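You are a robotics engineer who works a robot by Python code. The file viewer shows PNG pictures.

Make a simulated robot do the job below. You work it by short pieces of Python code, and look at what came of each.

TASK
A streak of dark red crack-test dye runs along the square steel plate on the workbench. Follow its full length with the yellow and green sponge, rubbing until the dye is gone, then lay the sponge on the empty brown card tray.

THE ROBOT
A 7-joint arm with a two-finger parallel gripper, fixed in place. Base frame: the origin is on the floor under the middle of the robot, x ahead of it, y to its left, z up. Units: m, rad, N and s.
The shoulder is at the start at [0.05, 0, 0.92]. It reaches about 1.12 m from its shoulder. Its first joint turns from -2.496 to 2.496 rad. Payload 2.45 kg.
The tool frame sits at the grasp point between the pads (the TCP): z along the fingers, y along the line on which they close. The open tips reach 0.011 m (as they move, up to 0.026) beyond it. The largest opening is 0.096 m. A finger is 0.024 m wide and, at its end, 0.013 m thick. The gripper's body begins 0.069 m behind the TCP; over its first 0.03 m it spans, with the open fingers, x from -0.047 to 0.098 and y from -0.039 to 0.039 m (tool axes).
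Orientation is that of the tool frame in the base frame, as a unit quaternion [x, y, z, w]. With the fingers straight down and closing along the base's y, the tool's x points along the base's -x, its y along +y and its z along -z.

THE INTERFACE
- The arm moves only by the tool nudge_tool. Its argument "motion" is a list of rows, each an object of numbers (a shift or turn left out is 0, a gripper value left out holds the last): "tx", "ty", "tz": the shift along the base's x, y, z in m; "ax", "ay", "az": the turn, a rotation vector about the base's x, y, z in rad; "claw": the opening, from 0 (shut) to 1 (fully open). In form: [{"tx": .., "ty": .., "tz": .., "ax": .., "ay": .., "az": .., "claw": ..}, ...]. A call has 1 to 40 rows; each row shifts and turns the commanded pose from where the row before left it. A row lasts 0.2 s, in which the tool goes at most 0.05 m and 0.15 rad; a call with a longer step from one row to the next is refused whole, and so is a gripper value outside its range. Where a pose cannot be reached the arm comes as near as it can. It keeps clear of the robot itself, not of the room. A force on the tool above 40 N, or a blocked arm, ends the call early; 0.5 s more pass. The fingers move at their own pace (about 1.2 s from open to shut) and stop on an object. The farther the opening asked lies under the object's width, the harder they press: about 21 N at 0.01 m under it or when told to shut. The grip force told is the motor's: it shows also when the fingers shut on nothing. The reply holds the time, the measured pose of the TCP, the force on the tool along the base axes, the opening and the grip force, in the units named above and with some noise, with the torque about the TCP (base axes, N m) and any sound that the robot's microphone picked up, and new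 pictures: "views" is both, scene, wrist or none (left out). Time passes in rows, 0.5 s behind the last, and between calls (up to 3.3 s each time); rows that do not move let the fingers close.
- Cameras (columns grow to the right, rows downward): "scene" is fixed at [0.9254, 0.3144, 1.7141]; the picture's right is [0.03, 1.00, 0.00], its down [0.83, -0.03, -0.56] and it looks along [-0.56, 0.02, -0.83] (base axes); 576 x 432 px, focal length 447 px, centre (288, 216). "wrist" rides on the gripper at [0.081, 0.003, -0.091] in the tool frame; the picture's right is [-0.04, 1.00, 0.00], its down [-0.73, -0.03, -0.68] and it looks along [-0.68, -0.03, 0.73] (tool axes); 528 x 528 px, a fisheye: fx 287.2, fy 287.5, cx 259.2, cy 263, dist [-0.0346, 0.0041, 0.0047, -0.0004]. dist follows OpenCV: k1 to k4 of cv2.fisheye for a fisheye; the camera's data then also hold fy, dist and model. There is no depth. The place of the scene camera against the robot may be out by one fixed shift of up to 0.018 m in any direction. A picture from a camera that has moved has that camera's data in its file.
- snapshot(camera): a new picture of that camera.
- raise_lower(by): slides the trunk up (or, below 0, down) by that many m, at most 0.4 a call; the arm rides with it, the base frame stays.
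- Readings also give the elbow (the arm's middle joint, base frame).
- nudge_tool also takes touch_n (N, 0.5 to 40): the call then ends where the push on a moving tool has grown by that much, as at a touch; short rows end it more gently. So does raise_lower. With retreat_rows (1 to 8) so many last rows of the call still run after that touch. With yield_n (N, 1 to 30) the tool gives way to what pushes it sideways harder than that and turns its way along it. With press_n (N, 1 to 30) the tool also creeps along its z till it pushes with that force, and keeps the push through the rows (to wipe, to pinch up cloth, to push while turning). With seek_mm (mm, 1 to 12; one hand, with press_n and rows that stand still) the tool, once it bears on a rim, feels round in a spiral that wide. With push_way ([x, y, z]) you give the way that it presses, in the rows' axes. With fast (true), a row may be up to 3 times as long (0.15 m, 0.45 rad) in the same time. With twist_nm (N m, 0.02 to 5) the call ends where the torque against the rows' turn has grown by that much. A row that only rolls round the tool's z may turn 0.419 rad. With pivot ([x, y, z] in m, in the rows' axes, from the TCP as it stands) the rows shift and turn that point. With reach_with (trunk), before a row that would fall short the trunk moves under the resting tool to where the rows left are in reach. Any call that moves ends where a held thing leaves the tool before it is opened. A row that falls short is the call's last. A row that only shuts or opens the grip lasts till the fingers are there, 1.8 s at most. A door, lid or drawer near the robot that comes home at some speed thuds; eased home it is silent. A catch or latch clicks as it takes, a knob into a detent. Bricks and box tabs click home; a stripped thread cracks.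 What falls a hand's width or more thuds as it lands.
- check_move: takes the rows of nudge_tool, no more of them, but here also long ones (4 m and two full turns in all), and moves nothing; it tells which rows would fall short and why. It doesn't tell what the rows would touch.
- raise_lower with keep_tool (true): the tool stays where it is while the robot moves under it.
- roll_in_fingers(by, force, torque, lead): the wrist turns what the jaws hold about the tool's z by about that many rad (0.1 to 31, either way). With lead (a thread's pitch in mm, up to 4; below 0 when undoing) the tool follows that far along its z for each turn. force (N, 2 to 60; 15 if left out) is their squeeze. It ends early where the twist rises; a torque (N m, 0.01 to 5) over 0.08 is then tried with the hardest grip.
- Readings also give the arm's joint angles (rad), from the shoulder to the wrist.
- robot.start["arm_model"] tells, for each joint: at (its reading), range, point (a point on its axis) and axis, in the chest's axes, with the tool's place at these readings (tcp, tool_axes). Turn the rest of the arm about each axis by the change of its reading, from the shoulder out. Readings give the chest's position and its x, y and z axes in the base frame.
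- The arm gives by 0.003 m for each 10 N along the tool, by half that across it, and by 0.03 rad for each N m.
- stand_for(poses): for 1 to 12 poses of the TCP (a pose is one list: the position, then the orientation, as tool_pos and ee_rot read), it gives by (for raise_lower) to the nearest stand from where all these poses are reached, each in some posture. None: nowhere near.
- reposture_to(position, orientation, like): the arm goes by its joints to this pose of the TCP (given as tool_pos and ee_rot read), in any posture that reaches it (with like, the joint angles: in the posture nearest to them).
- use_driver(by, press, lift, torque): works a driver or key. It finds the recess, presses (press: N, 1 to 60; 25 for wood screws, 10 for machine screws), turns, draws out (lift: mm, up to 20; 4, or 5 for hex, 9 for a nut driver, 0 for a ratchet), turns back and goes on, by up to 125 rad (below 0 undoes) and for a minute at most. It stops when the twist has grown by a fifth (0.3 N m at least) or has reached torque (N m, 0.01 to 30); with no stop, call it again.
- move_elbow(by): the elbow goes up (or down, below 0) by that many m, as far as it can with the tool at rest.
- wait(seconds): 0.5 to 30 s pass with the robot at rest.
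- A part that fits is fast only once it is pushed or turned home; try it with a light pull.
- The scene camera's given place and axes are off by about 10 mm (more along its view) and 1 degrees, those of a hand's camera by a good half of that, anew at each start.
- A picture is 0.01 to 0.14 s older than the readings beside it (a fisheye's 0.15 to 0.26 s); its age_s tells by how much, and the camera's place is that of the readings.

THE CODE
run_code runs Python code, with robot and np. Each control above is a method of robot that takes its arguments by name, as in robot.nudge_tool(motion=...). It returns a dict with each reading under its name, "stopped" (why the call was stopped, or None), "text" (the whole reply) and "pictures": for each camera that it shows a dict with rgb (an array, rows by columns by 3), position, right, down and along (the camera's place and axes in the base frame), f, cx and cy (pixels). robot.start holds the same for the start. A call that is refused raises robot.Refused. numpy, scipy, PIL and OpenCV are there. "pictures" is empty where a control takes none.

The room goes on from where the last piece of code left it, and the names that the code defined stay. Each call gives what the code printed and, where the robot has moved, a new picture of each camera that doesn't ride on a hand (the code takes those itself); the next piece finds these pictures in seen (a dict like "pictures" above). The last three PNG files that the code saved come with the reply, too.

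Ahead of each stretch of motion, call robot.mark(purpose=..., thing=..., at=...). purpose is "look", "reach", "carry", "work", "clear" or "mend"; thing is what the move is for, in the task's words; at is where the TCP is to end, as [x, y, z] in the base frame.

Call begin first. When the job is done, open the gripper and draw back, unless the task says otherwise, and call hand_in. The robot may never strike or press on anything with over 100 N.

Request:
begin()

```text
The code runs in /workdir/runs/start0.
t: 0.0
tool_pos: [0.0791, 0.4682, 1.1366]
ee_rot: [0.0, 1.0, 0.0, 0.0]
contact_force: [-0.6, 0.6, 0.2]
ft_torque: [-0.01, 0.01, -0.06]
grip_width: 0.096
grip_force: 0.0
joint angles: [-1.527, 0.098, 0.016, 0.339, -0.03, 0.499, 1.522]
elbow: [0.0679, 0.247, 1.4578]
trunk travel left (down, up): [-0.58, 0.06]
chest position: [-0.0003, 0.0009, 1.0038]
chest axes: [[1.0, 0.0, 0.0001], [0.0, 1.0, -0.0003], [-0.0001, 0.0003, 1.0]]
at 0 s; pictures: scene
```

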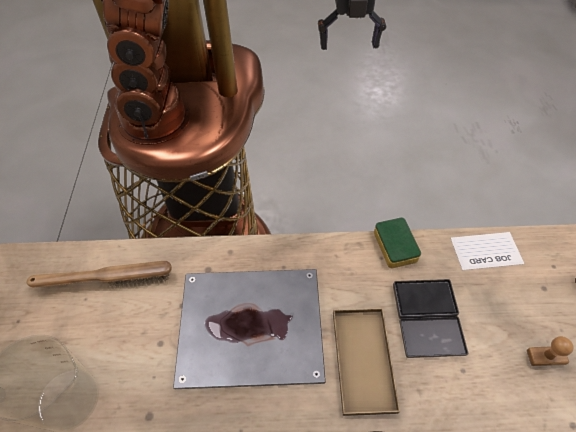

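```python
from PIL import Image
import cv2
print(robot.start.keys())
print(robot.start['text'])
print(robot.start['arm_model'])
s=robot.snapshot(camera='scene')
w=robot.snapshot(camera='wrist')
P=s['pictures']['scene']; W=w['pictures']['wrist']
print({k:v for k,v in P.items() if k!='rgb'})
print({k:v for k,v in W.items() if k!='rgb'})
Image.fromarray(P['rgb']).resize((1728,1296),Image.LANCZOS).save('scene.png')
Image.fromarray(W['rgb']).resize((1056,1056),Image.LANCZOS).save('wrist.png')
```

```text
dict_keys(['stopped', 'text', 't', 'tool_pos', 'ee_rot', 'contact_force', 'ft_torque', 'grip_width', 'grip_force', 'joint angles', 'elbow', 'trunk travel left (down, up)', 'chest position', 'chest axes', 'pictures', 'arm_model'])
t: 0.0
tool_pos: [0.0791, 0.4682, 1.1366]
ee_rot: [0.0, 1.0, 0.0, 0.0]
contact_force: [-0.6, 0.6, 0.2]
ft_torque: [-0.01, 0.01, -0.06]
grip_width: 0.096
grip_force: 0.0
joint angles: [-1.527, 0.098, 0.016, 0.339, -0.03, 0.499, 1.522]
elbow: [0.0679, 0.247, 1.4578]
trunk travel left (down, up): [-0.58, 0.06]
chest position: [-0.0003, 0.0009, 1.0038]
chest axes: [[1.0, 0.0, 0.0001], [0.0, 1.0, -0.0003], [-0.0001, 0.0003, 1.0]]
{'at': [-1.52804, 0.09739, 0.01536, 0.3379, -0.02967, 0.49934, 1.5214], 'range': [[-2.46091, 2.46091], [-0.41888, 0.64577], [-0.62832, 0.62832], [-0.29671, 0.64577], [-2.86234, 2.86234], [-0.68068, 0.68068], [-3.00197, 3.00197]], 'point': [[0.05, -0.0002, -0.0849], [0.0509, 0.0199, 0.1378], [0.0537, 0.06, 0.2713], [0.0687, 0.2452, 0.4521], [0.0721, 0.3146, 0.4471], [0.0797, 0.4681, 0.3437], [0.0798, 0.4681, 0.2837]], 'axis': [[-0.0001, 0.0003, -1.0], [-2.9972, 0.1285, 0.0002], [0.082, 1.9137, -0.5754], [-3.9929, 0.2067, 0.1185], [0.0494, 0.9961, -0.0726], [-2.9963, 0.1487, -0.0001], [0.0, 0.0, -1.0]], 'slides': [False, False, False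, False, False, False, False], 'tcp': [0.0798, 0.4681, 0.1321], 'tool_axes': [[-1.0, 0.0002, 0.0], [0.0002, 1.0, 0.0], [0.0, 0.0, -1.0]]}
{'position': array([0.9254, 0.3144, 1.7141]), 'right': array([0.0321, 0.9995, 0.    ]), 'down': array([ 0.8278, -0.0266, -0.5604]), 'along': array([-0.5601,  0.018 , -0.8282]), 'f': 446.9, 'cx': 288.0, 'cy': 216.0, 'age_s': 0.051}
{'position': array([-1.0000e-04,  4.7160e-01,  1.2277e+00]), 'right': array([ 4.040e-02,  9.992e-01, -3.000e-04]), 'down': array([ 0.7342, -0.0295,  0.6784]), 'along': array([ 0.6778, -0.0276, -0.7348]), 'f': 287.2, 'cx': 259.2, 'cy': 263.0, 'fy': 287.5, 'dist': array([-0.0346,  0.0041,  0.0047, -0.0004]), 'model': 'fisheye', 'age_s': 0.177}
at 0 s; pictures: scene.png, wrist.png
```

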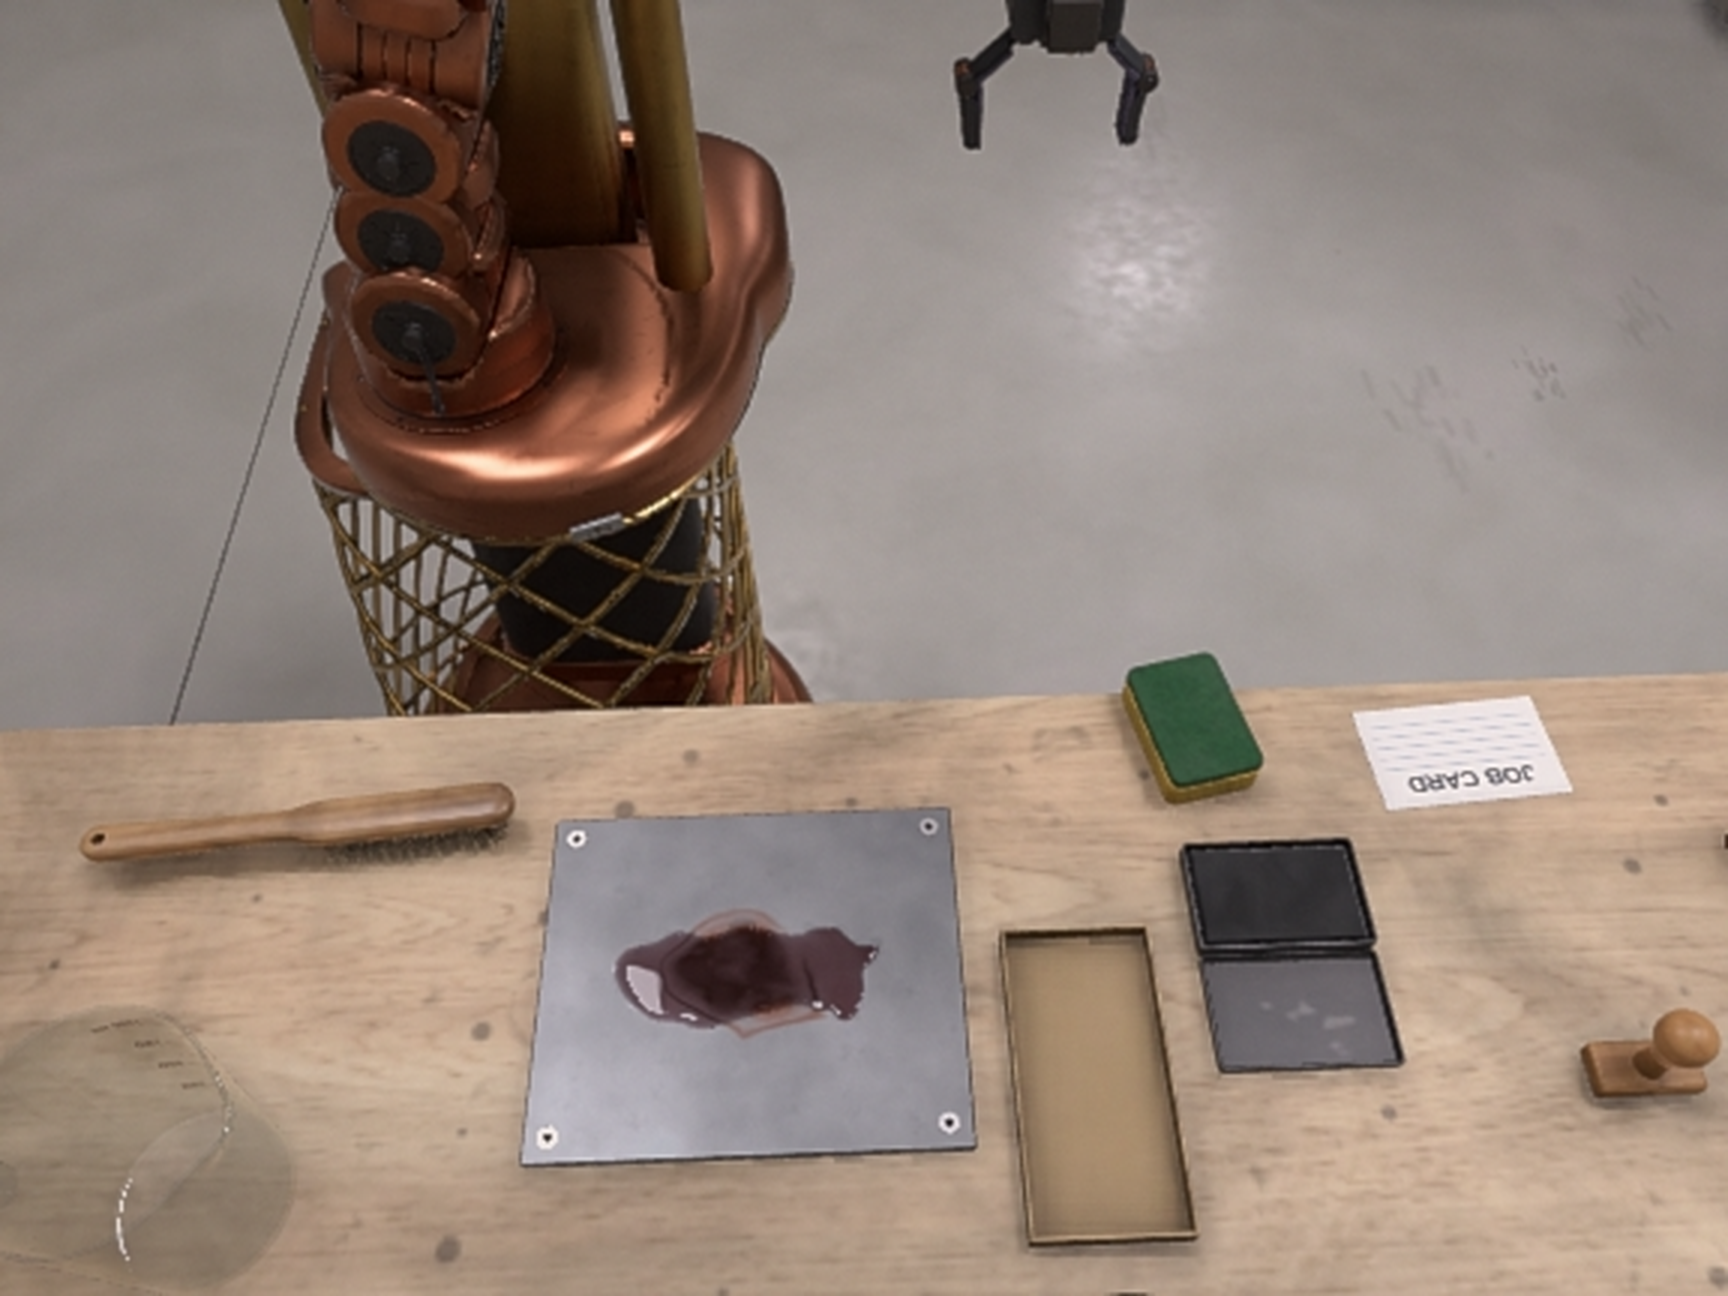

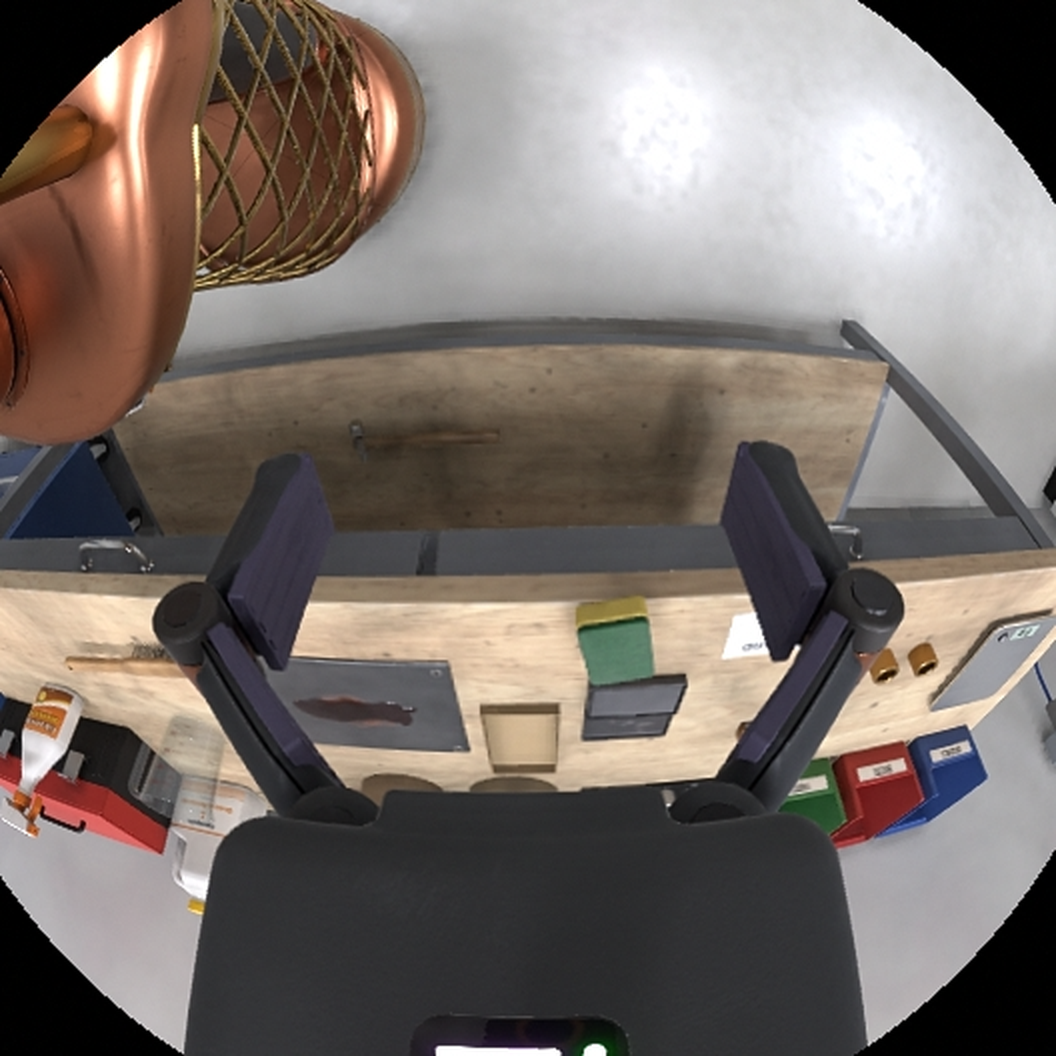

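```python
P0=P; W0=W
def crop(pic,x0,y0,x1,y1,sc,name,grid=10):
    im=Image.fromarray(pic['rgb'] if isinstance(pic,dict) else pic).crop((x0,y0,x1,y1)).resize(((x1-x0)*sc,(y1-y0)*sc),Image.BICUBIC)
    a=np.array(im).copy()
    if grid:
        for x in range((x0//grid+1)*grid,x1,grid):
            X=int((x-x0+0.5)*sc); cv2.line(a,(X,0),(X,8),(255,255,0),1); cv2.putText(a,str(x),(X-12,20),cv2.FONT_HERSHEY_SIMPLEX,0.38,(0,0,255),1)
        for y in range((y0//grid+1)*grid,y1,grid):
            Y=int((y-y0+0.5)*sc); cv2.line(a,(0,Y),(8,Y),(255,255,0),1); cv2.putText(a,str(y),(10,Y+4),cv2.FONT_HERSHEY_SIMPLEX,0.38,(0,0,255),1)
    Image.fromarray(a).save(name)
def ray(pic,u,v):
    if pic.get('model')=='fisheye':
        K=np.array([[pic['f'],0,pic['cx']],[0,pic['fy'],pic['cy']],[0,0,1.]])
        xd=(u-pic['cx'])/pic['f']; yd=(v-pic['cy'])/pic['fy']
        rd=np.hypot(xd,yd); th=rd; k=pic['dist']
        for i in range(30):
            th=rd/(1+k[0]*th**2+k[1]*th**4+k[2]*th**6+k[3]*th**8)
        d=np.array([np.sin(th)*xd/max(rd,1e-9),np.sin(th)*yd/max(rd,1e-9),np.cos(th)])
    else:
        d=np.array([(u-pic['cx'])/pic['f'],(v-pic['cy'])/pic['f'],1.])
    D=d[0]*np.array(pic['right'])+d[1]*np.array(pic['down'])+d[2]*np.array(pic['along'])
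    return np.array(pic['position']),D/np.linalg.norm(D)
def onz(pic,u,v,z):
    o,d=ray(pic,u,v); return o+d*(z-o[2])/d[2]
def proj(pic,p):
    q=np.array(p)-pic['position']; c=np.array([q@pic['right'],q@pic['down'],q@pic['along']])
    if pic.get('model')=='fisheye':
        r=np.hypot(c[0],c[1]); th=np.arctan2(r,c[2]); k=pic['dist']
        td=th*(1+k[0]*th**2+k[1]*th**4+k[2]*th**6+k[3]*th**8)
        return np.array([pic['cx']+pic['f']*td*c[0]/r,pic['cy']+pic['fy']*td*c[1]/r])
    return np.array([pic['cx']+pic['f']*c[0]/c[2],pic['cy']+pic['f']*c[1]/c[2]])
def tri(obs):
    A=np.zeros((3,3)); b=np.zeros(3); rs=[]
    for pic,u,v in obs:
        o,d=ray(pic,u,v); M=np.eye(3)-np.outer(d,d); A+=M; b+=M@o; rs.append((o,M))
    p=np.linalg.solve(A,b)
    return p,[round(float(np.linalg.norm(M@(p-o))),4) for o,M in rs]
crop(P0,320,205,480,425,6,'a.png')
crop(W0,130,285,360,400,7,'b.png')
crop(P0,165,260,335,395,9,'c.png')
```

```text
at 0 s; pictures: a.png, b.png, c.png
```

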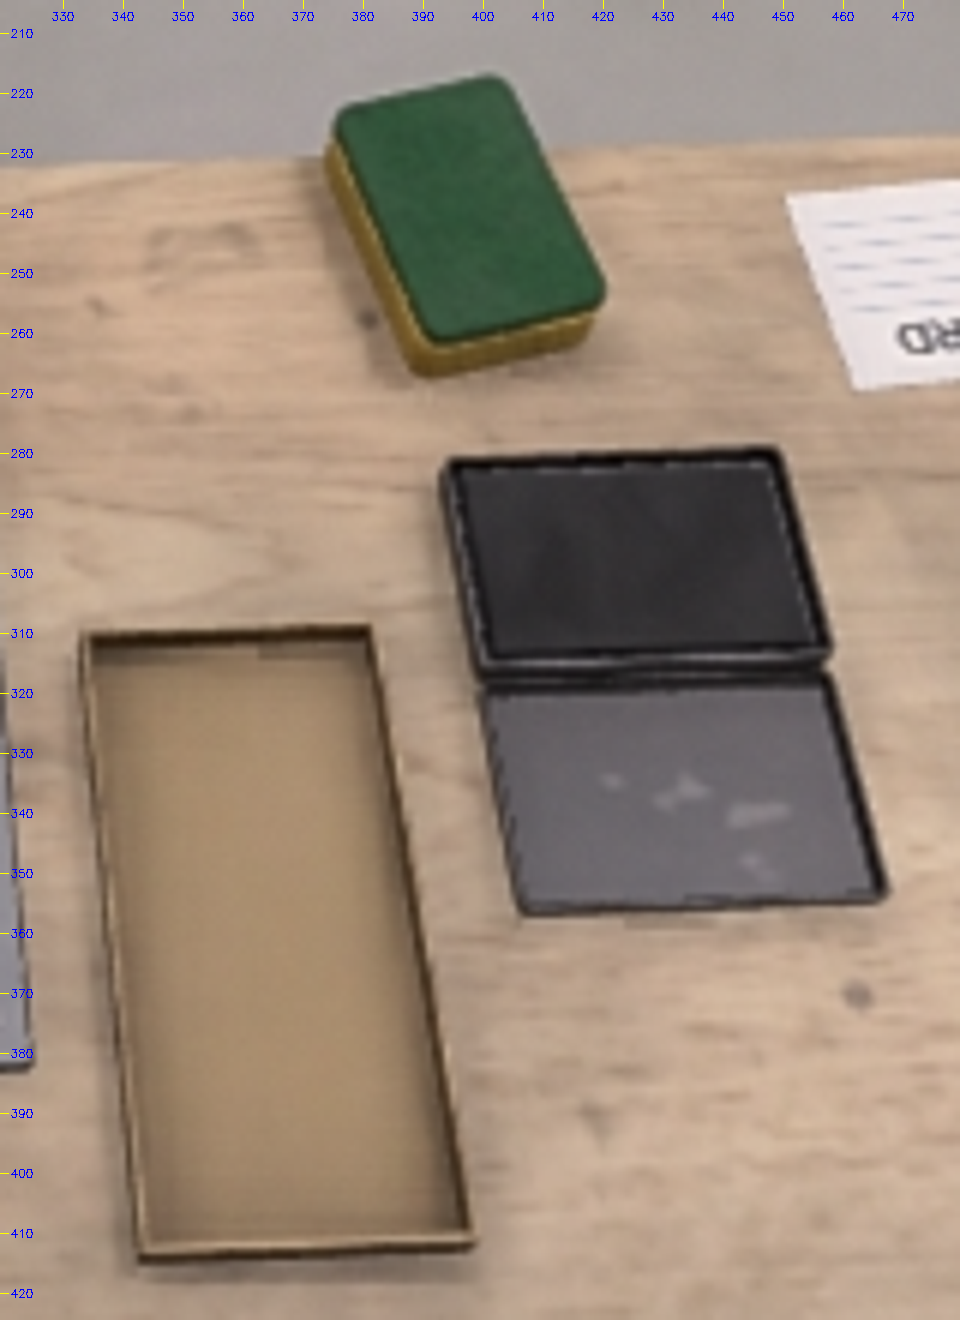

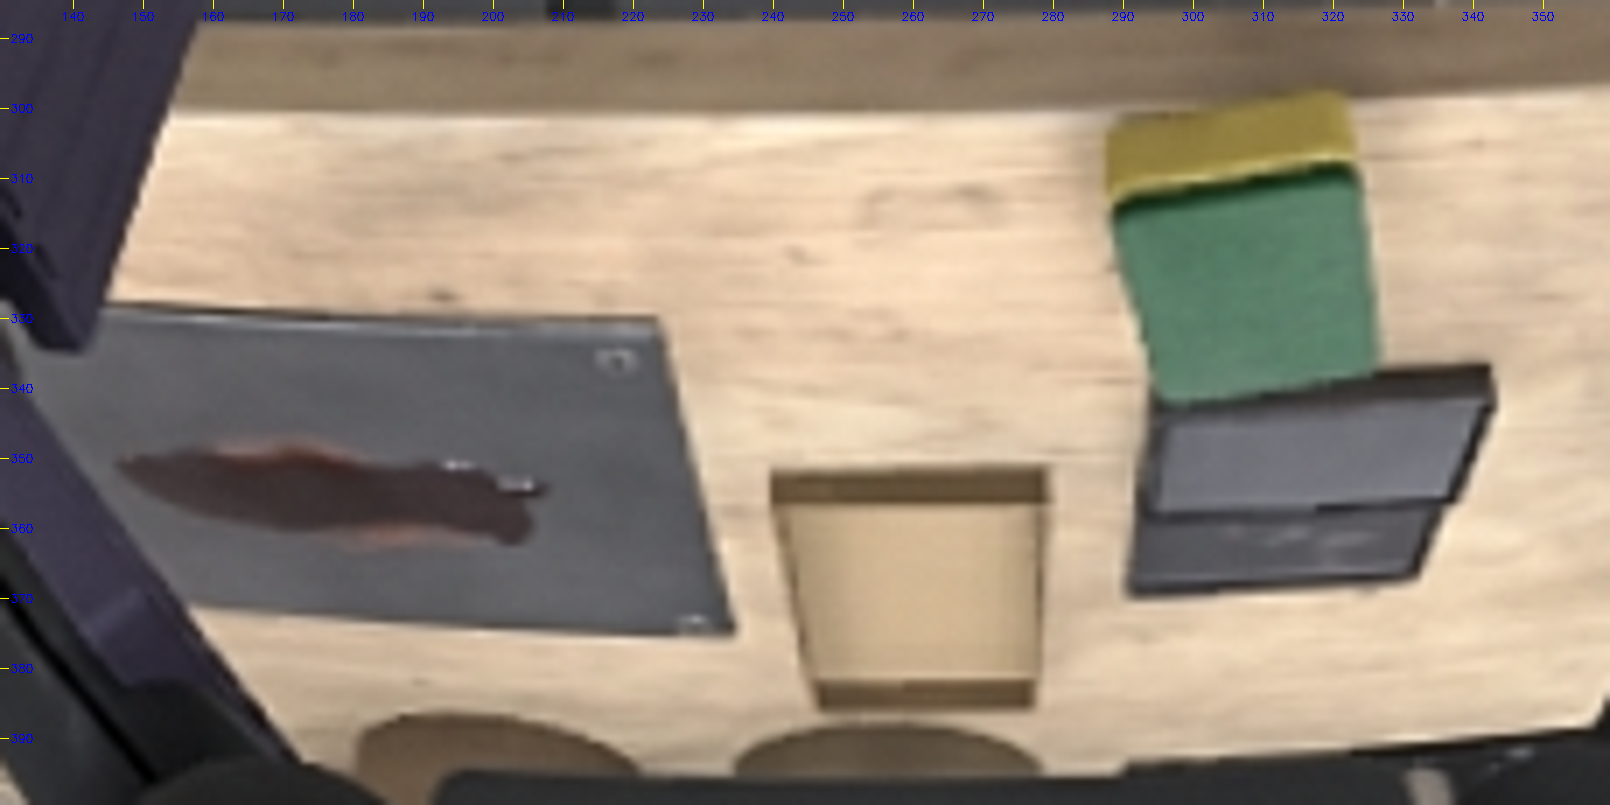

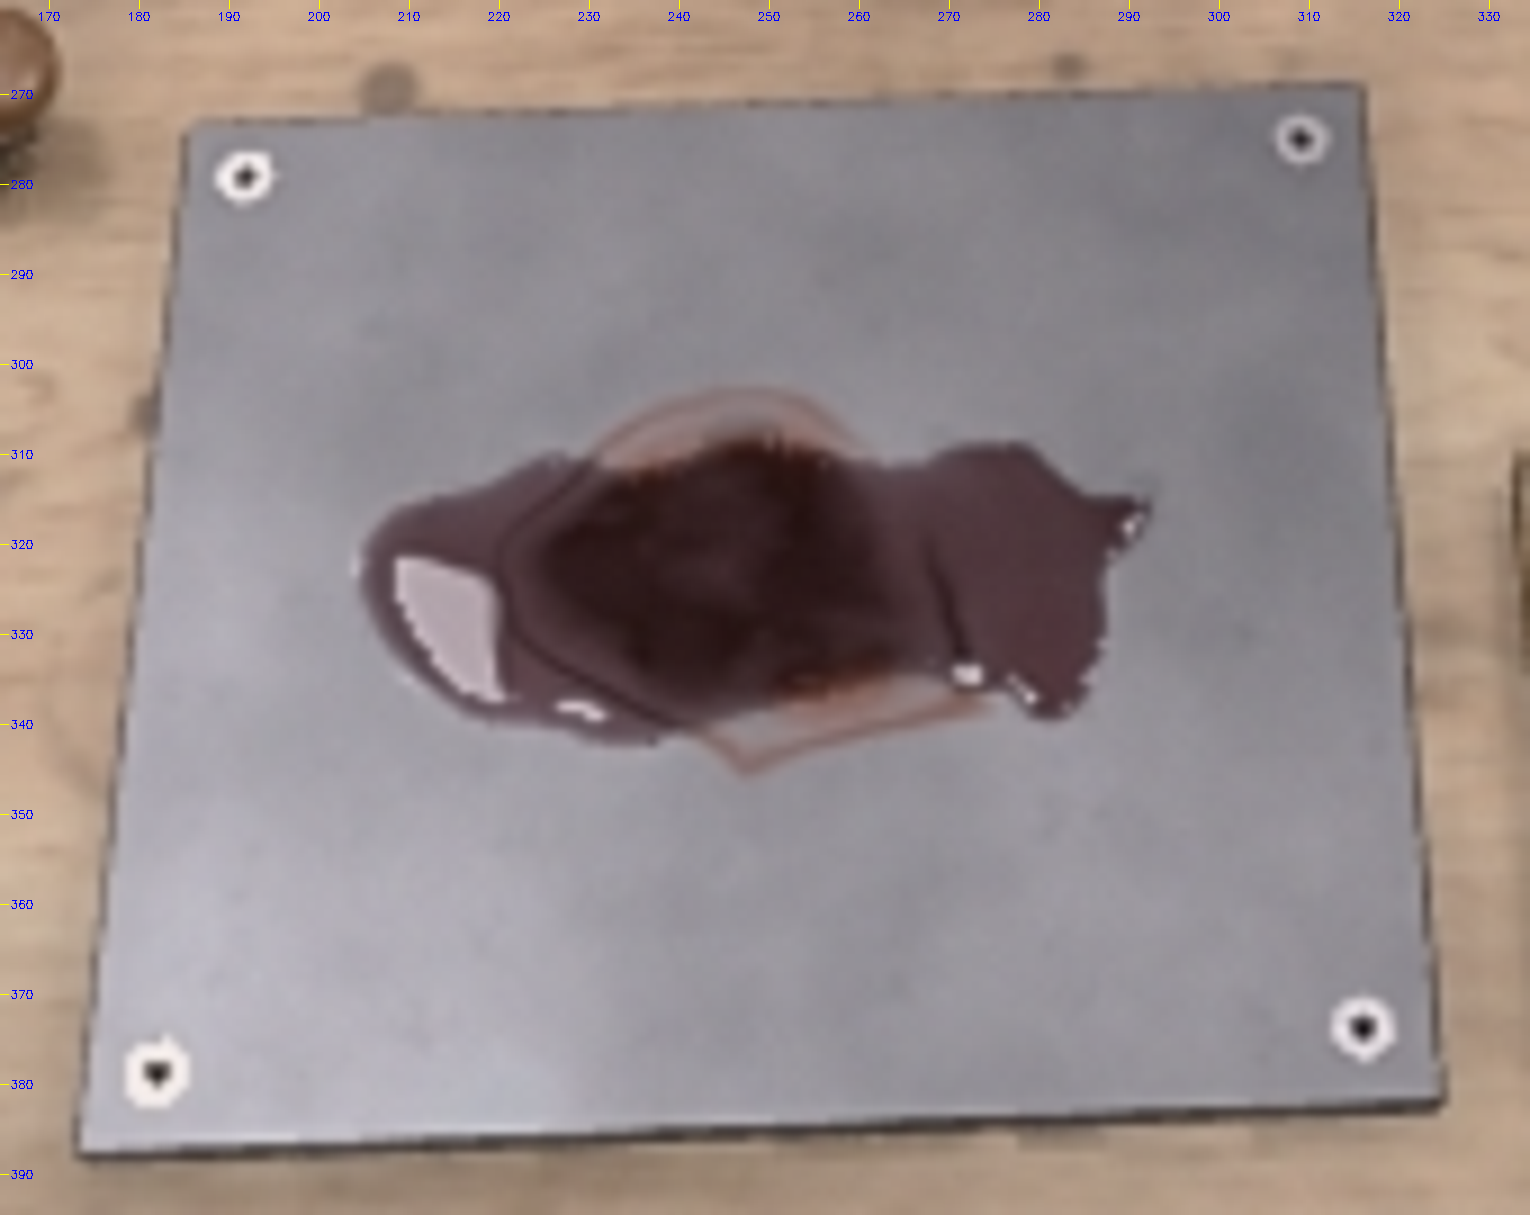

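```python
np.set_printoptions(precision=4,suppress=True)
m={'screw_near':((309,275),(217.5,336)),'screw_far':((316,373.6),(228.3,373.8)),
'plate_near':((316,268.8),(224,332.5)),'plate_far':((325,381.5),(234.5,375.3)),
'tray_nl_top':((333,310),(240,356.6)),'tray_nr_top':((381.3,308.7),(279.5,356.2)),
'tray_fl_top':((342.5,412.5),(246.3,386)),'tray_fr_top':((398.5,410.3),(277.3,385.8)),
'dye_tip':((292,316),(208,354.3)),'knot':((283.3,267),(193,326.8)),
'lid_fl':((406,357),(290.7,370)),'lid_fr':((467.5,354.5),(332,367)),
'sp_nl':((374,222.5),(288.5,315.5)),'sp_nr':((403.5,216),(324,309.5)),'sp_fl':((390.5,262.5),(294.5,342.5)),'sp_fr':((422,254.5),(327,338))}
for k,(a,b) in m.items():
    print(k,*tri([(P0,*a),(W0,*b)]))
# finger tips in scene
for sy in(-1,1):
    print(proj(P0,[0.0791,0.4682+sy*0.0545,1.1366-0.011]), proj(W0,[0.0791,0.4682+sy*0.0545,1.1366-0.011]))
crop(P0,305,0,400,60,12,'a.png')
```

```text
screw_near [0.5166 0.3656 0.8952] [0.0046, 0.0046]
screw_far [0.7118 0.3653 0.8946] [0.0061, 0.0061]
plate_near [0.5031 0.3812 0.895 ] [0.0042, 0.0042]
plate_far [0.7256 0.3805 0.8927] [0.0061, 0.0061]
tray_nl_top [0.5966 0.4069 0.9027] [0.0045, 0.0045]
tray_nr_top [0.5978 0.4994 0.9034] [0.0047, 0.0047]
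tray_fl_top [0.7798 0.407  0.9028] [0.0042, 0.0042]
tray_fr_top [0.7801 0.4987 0.9049] [0.007, 0.007]
dye_tip [0.6021 0.3282 0.8937] [0.0044, 0.0044]
knot [0.4926 0.3147 0.8877] [0.004, 0.004]
lid_fl [0.6896 0.5312 0.8975] [0.0052, 0.0052]
lid_fr [0.6894 0.6428 0.8976] [0.0062, 0.0062]
sp_nl [0.4122 0.5101 0.9217] [0.0031, 0.0031]
sp_nr [0.3989 0.574  0.9225] [0.0043, 0.0043]
sp_fl [0.5084 0.5281 0.9212] [0.0048, 0.0048]
sp_fr [0.4942 0.5938 0.9237] [0.0047, 0.0047]
[321.4453  42.7452] [145.9901 243.4812]
[371.8227  41.7548] [373.9881 236.2814]
at 0 s; pictures: a.png
```

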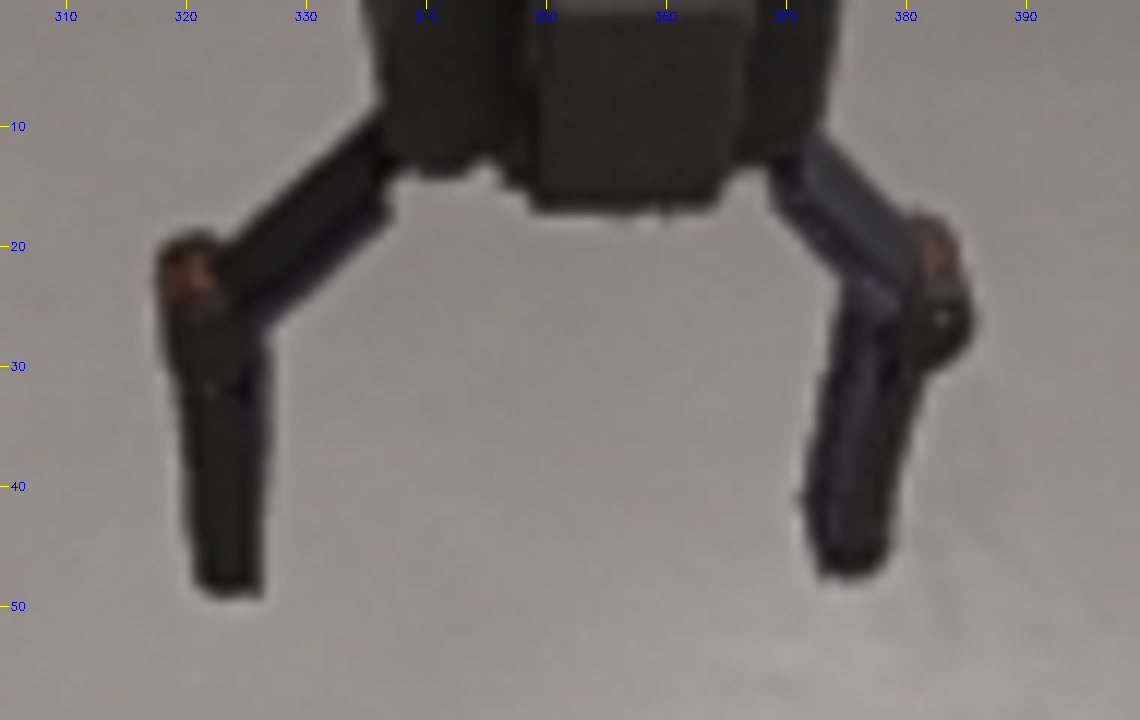

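```python
from scipy.spatial.transform import Rotation as R
def Q(yaw): return (R.from_rotvec([0,0,yaw])*R.from_quat([0,1,0,0])).as_quat()
for nm,uv in dict(l=(204,323),r=(292,316),t=(248,302.3),b=(248,346),rb=(282,339.5),rt=(277,309),lb=(235,342)).items():
    print(nm,onz(P0,*uv,0.894))
poses=[[0.453,0.551,1.02,*Q(0.2)],[0.453,0.551,0.915,*Q(0.2)],[0.62,0.35,0.92,*Q(0)],[0.62,0.13,0.92,*Q(0)],[0.69,0.453,0.92,*Q(0)]]
print(robot.stand_for(poses=[list(map(float,p)) for p in poses])['text'])
print(robot.check_move(motion=[dict(tx=0.374,ty=0.083,tz=-0.125,az=0.2),dict(tz=-0.095),dict(tz=0.06),dict(tx=0.167,ty=-0.2,az=-0.2),dict(tz=-0.06),dict(ty=-0.22),dict(tz=0.06),dict(tx=0.07,ty=0.32),dict(tz=-0.06)])['text'])
```

```text
l [0.6119 0.1642 0.894 ]
r [0.6033 0.3325 0.894 ]
t [0.5724 0.2473 0.894 ]
b [0.6588 0.2489 0.894 ]
rb [0.6486 0.3121 0.894 ]
rt [0.5881 0.3039 0.894 ]
lb [0.6506 0.2246 0.894 ]
by: None
would fall short: row 8, 9 (row 8: joint 6 at its end (1 is at the shoulder); short by 0.082 m and 0.0 rad; no clear posture reaches the last pose from here; it does with the tool turned by [0.192, -0.192, 0.0] rad about the base axes; with reach_with the robot looks for a place from which the rows are in reach)
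at 0 s; pictures: scene
```

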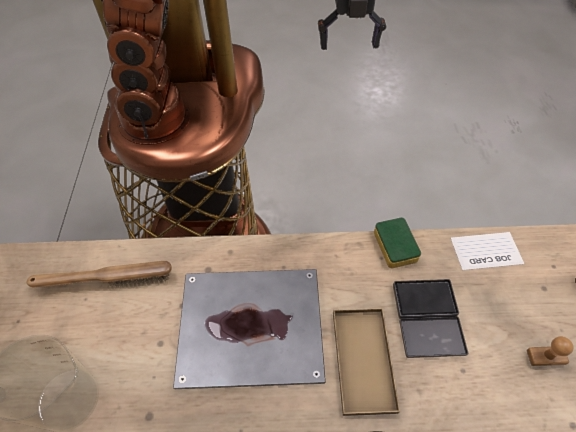

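```python
def RT(yaw,lean=0): return R.from_rotvec([0,0,yaw])*R.from_rotvec([0,-lean,0])*R.from_quat([0,1,0,0])
def sf(ps):
    return robot.stand_for(poses=[[*map(float,p),*map(float,r.as_quat())] for p,r in ps])['text']
for lean in (0,0.1,0.2,0.3,0.4):
    for x in (0.63,0.65,0.66,0.67,0.69):
        print(lean,x,sf([([x,0.453,0.92],RT(0,lean))]),'|',sf([([x,0.453,0.92],RT(0,lean)),([x,0.453,0.96],RT(0,lean))]))
```

```text
0 0.63 by: 0.0 | by: None
0 0.65 by: None | by: None
0 0.66 by: None | by: None
0 0.67 by: None | by: None
0 0.69 by: None | by: None
0.1 0.63 by: 0.0 | by: 0.0
0.1 0.65 by: 0.0 | by: 0.0
0.1 0.66 by: 0.0 | by: None
0.1 0.67 by: None | by: None
0.1 0.69 by: None | by: None
0.2 0.63 by: 0.0 | by: 0.0
0.2 0.65 by: 0.0 | by: 0.0
0.2 0.66 by: 0.0 | by: 0.0
0.2 0.67 by: 0.0 | by: 0.0
0.2 0.69 by: None | by: None
0.3 0.63 by: 0.0 | by: 0.0
0.3 0.65 by: 0.0 | by: 0.0
0.3 0.66 by: 0.0 | by: 0.0
0.3 0.67 by: 0.0 | by: 0.0
0.3 0.69 by: 0.0 | by: 0.0
0.4 0.63 by: 0.0 | by: 0.0
0.4 0.65 by: 0.0 | by: 0.0
0.4 0.66 by: 0.0 | by: 0.0
0.4 0.67 by: 0.0 | by: 0.0
0.4 0.69 by: 0.0 | by: 0.0
at 0 s; pictures: scene
```

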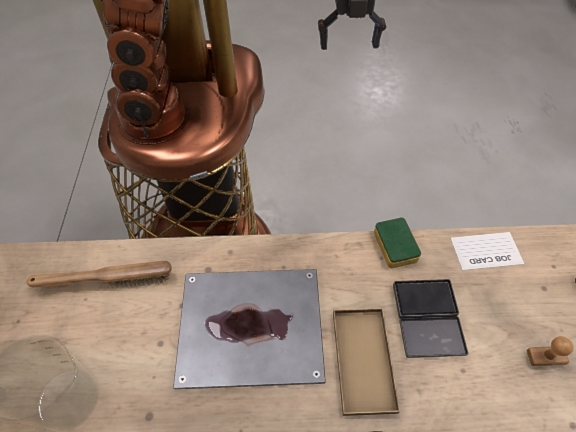

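```python
LEAN=0.25
cmd_p=np.array(robot.start['tool_pos']); cmd_R=R.from_quat(robot.start['ee_rot'])
def rows_from(wps,p=None,r=None):
    p=cmd_p.copy() if p is None else p; r=cmd_R if r is None else r; out=[]
    for w_ in wps:
        q,s_=np.array(w_[0],float),w_[1]
        d=q-p; a=(s_*r.inv()).as_rotvec()
        row=dict(tx=d[0],ty=d[1],tz=d[2],ax=a[0],ay=a[1],az=a[2])
        if len(w_)>2 and w_[2] is not None: row['claw']=w_[2]
        out.append({k:float(v) for k,v in row.items()}); p,r=q,s_
    return out
wps=[([0.43,0.547,1.0],RT(0.2,LEAN)),([0.453,0.551,0.92],RT(0.2,LEAN)),([0.453,0.551,0.97],RT(0.2,LEAN)),([0.615,0.35,0.97],RT(0,LEAN)),([0.615,0.35,0.92],RT(0,LEAN)),([0.615,0.14,0.92],RT(0,LEAN)),([0.615,0.35,0.92],RT(0,LEAN)),([0.615,0.35,0.97],RT(0,LEAN)),([0.668,0.453,0.965],RT(0,LEAN)),([0.668,0.453,0.92],RT(0,LEAN)),([0.62,0.453,1.03],RT(0,LEAN))]
print(robot.check_move(motion=rows_from(wps))['text'])
```

```text
every row is in reach
at 0 s; pictures: scene
```

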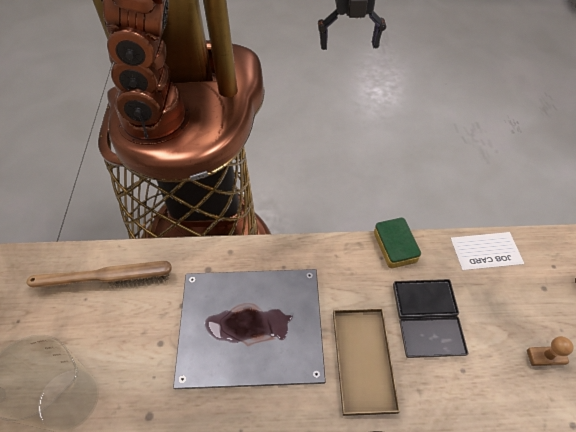

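```python
from scipy.spatial.transform import Slerp
def path(p1,r1=None,via=None,step=0.04,n=None,claw=None):
    p0=cmd_p.copy(); p1=np.array(p1,float); r1=cmd_R if r1 is None else r1
    C=[p0]+[np.array(v,float) for v in (via or [])]+[p1]
    def bez(t):
        c=list(C)
        while len(c)>1: c=[a*(1-t)+b*t for a,b in zip(c[:-1],c[1:])]
        return c[0]
    ts=np.linspace(0,1,400); pts=np.array([bez(t) for t in ts]); L=np.r_[0,np.cumsum(np.linalg.norm(np.diff(pts,axis=0),axis=1))]
    ang=(r1*cmd_R.inv()).magnitude()
    if n is None: n=int(max(3,np.ceil(1.5*L[-1]/step),np.ceil(1.5*ang/0.12)))
    sl=Slerp([0,1],R.concatenate([cmd_R,r1])); out=[]
    for i in range(1,n+1):
        u=i/n; s_=3*u*u-2*u**3
        out.append((bez(np.interp(s_*L[-1],L,ts)) if L[-1]>0 else p1,sl(min(s_,1)),claw))
    return out
def run(wps,**kw):
    global cmd_p,cmd_R,last
    last=robot.nudge_tool(motion=rows_from(wps),**kw)
    if last['stopped'] or 'press_n' in kw:
        cmd_p=np.array(last['tool_pos']); cmd_R=wps[-1][1]
    else:
        cmd_p=np.array(wps[-1][0],float); cmd_R=wps[-1][1]
    print(last['text']); return last
robot.mark(purpose='reach',thing='yellow and green sponge',at=[0.453,0.551,0.922])
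r=run(path([0.436,0.548,0.99],RT(0.2,LEAN),via=[[0.38,0.54,1.12]]),views='both')
W1=r['pictures']['wrist']; P1=r['pictures']['scene']
W1=robot.snapshot(camera='wrist')['pictures']['wrist']
crop(W1,0,0,528,528,3,'a.png',grid=20)
crop(P1,330,120,480,280,7,'b.png')
```

```text
t: 3.6
tool_pos: [0.4376, 0.5487, 0.9907]
ee_rot: [-0.1, 0.987, 0.012, 0.123]
contact_force: [0.0, 0.4, -0.3]
ft_torque: [0.02, 0.01, -0.01]
grip_width: 0.096
grip_force: 0.1
joint angles: [-1.141, 0.281, 0.079, 0.234, -0.305, 0.4, 0.904]
elbow: [0.2611, 0.3514, 1.323]
joints allow a turn about the tool's z of: [2.094, -3.84]
trunk travel left (down, up): [-0.58, 0.06]
chest position: [-0.0002, 0.0009, 1.0038]
chest axes: [[1.0, 0.0, -0.0001], [0.0, 1.0, -0.0003], [0.0001, 0.0003, 1.0]]
at 4 s; pictures: scene, a.png, b.png
```

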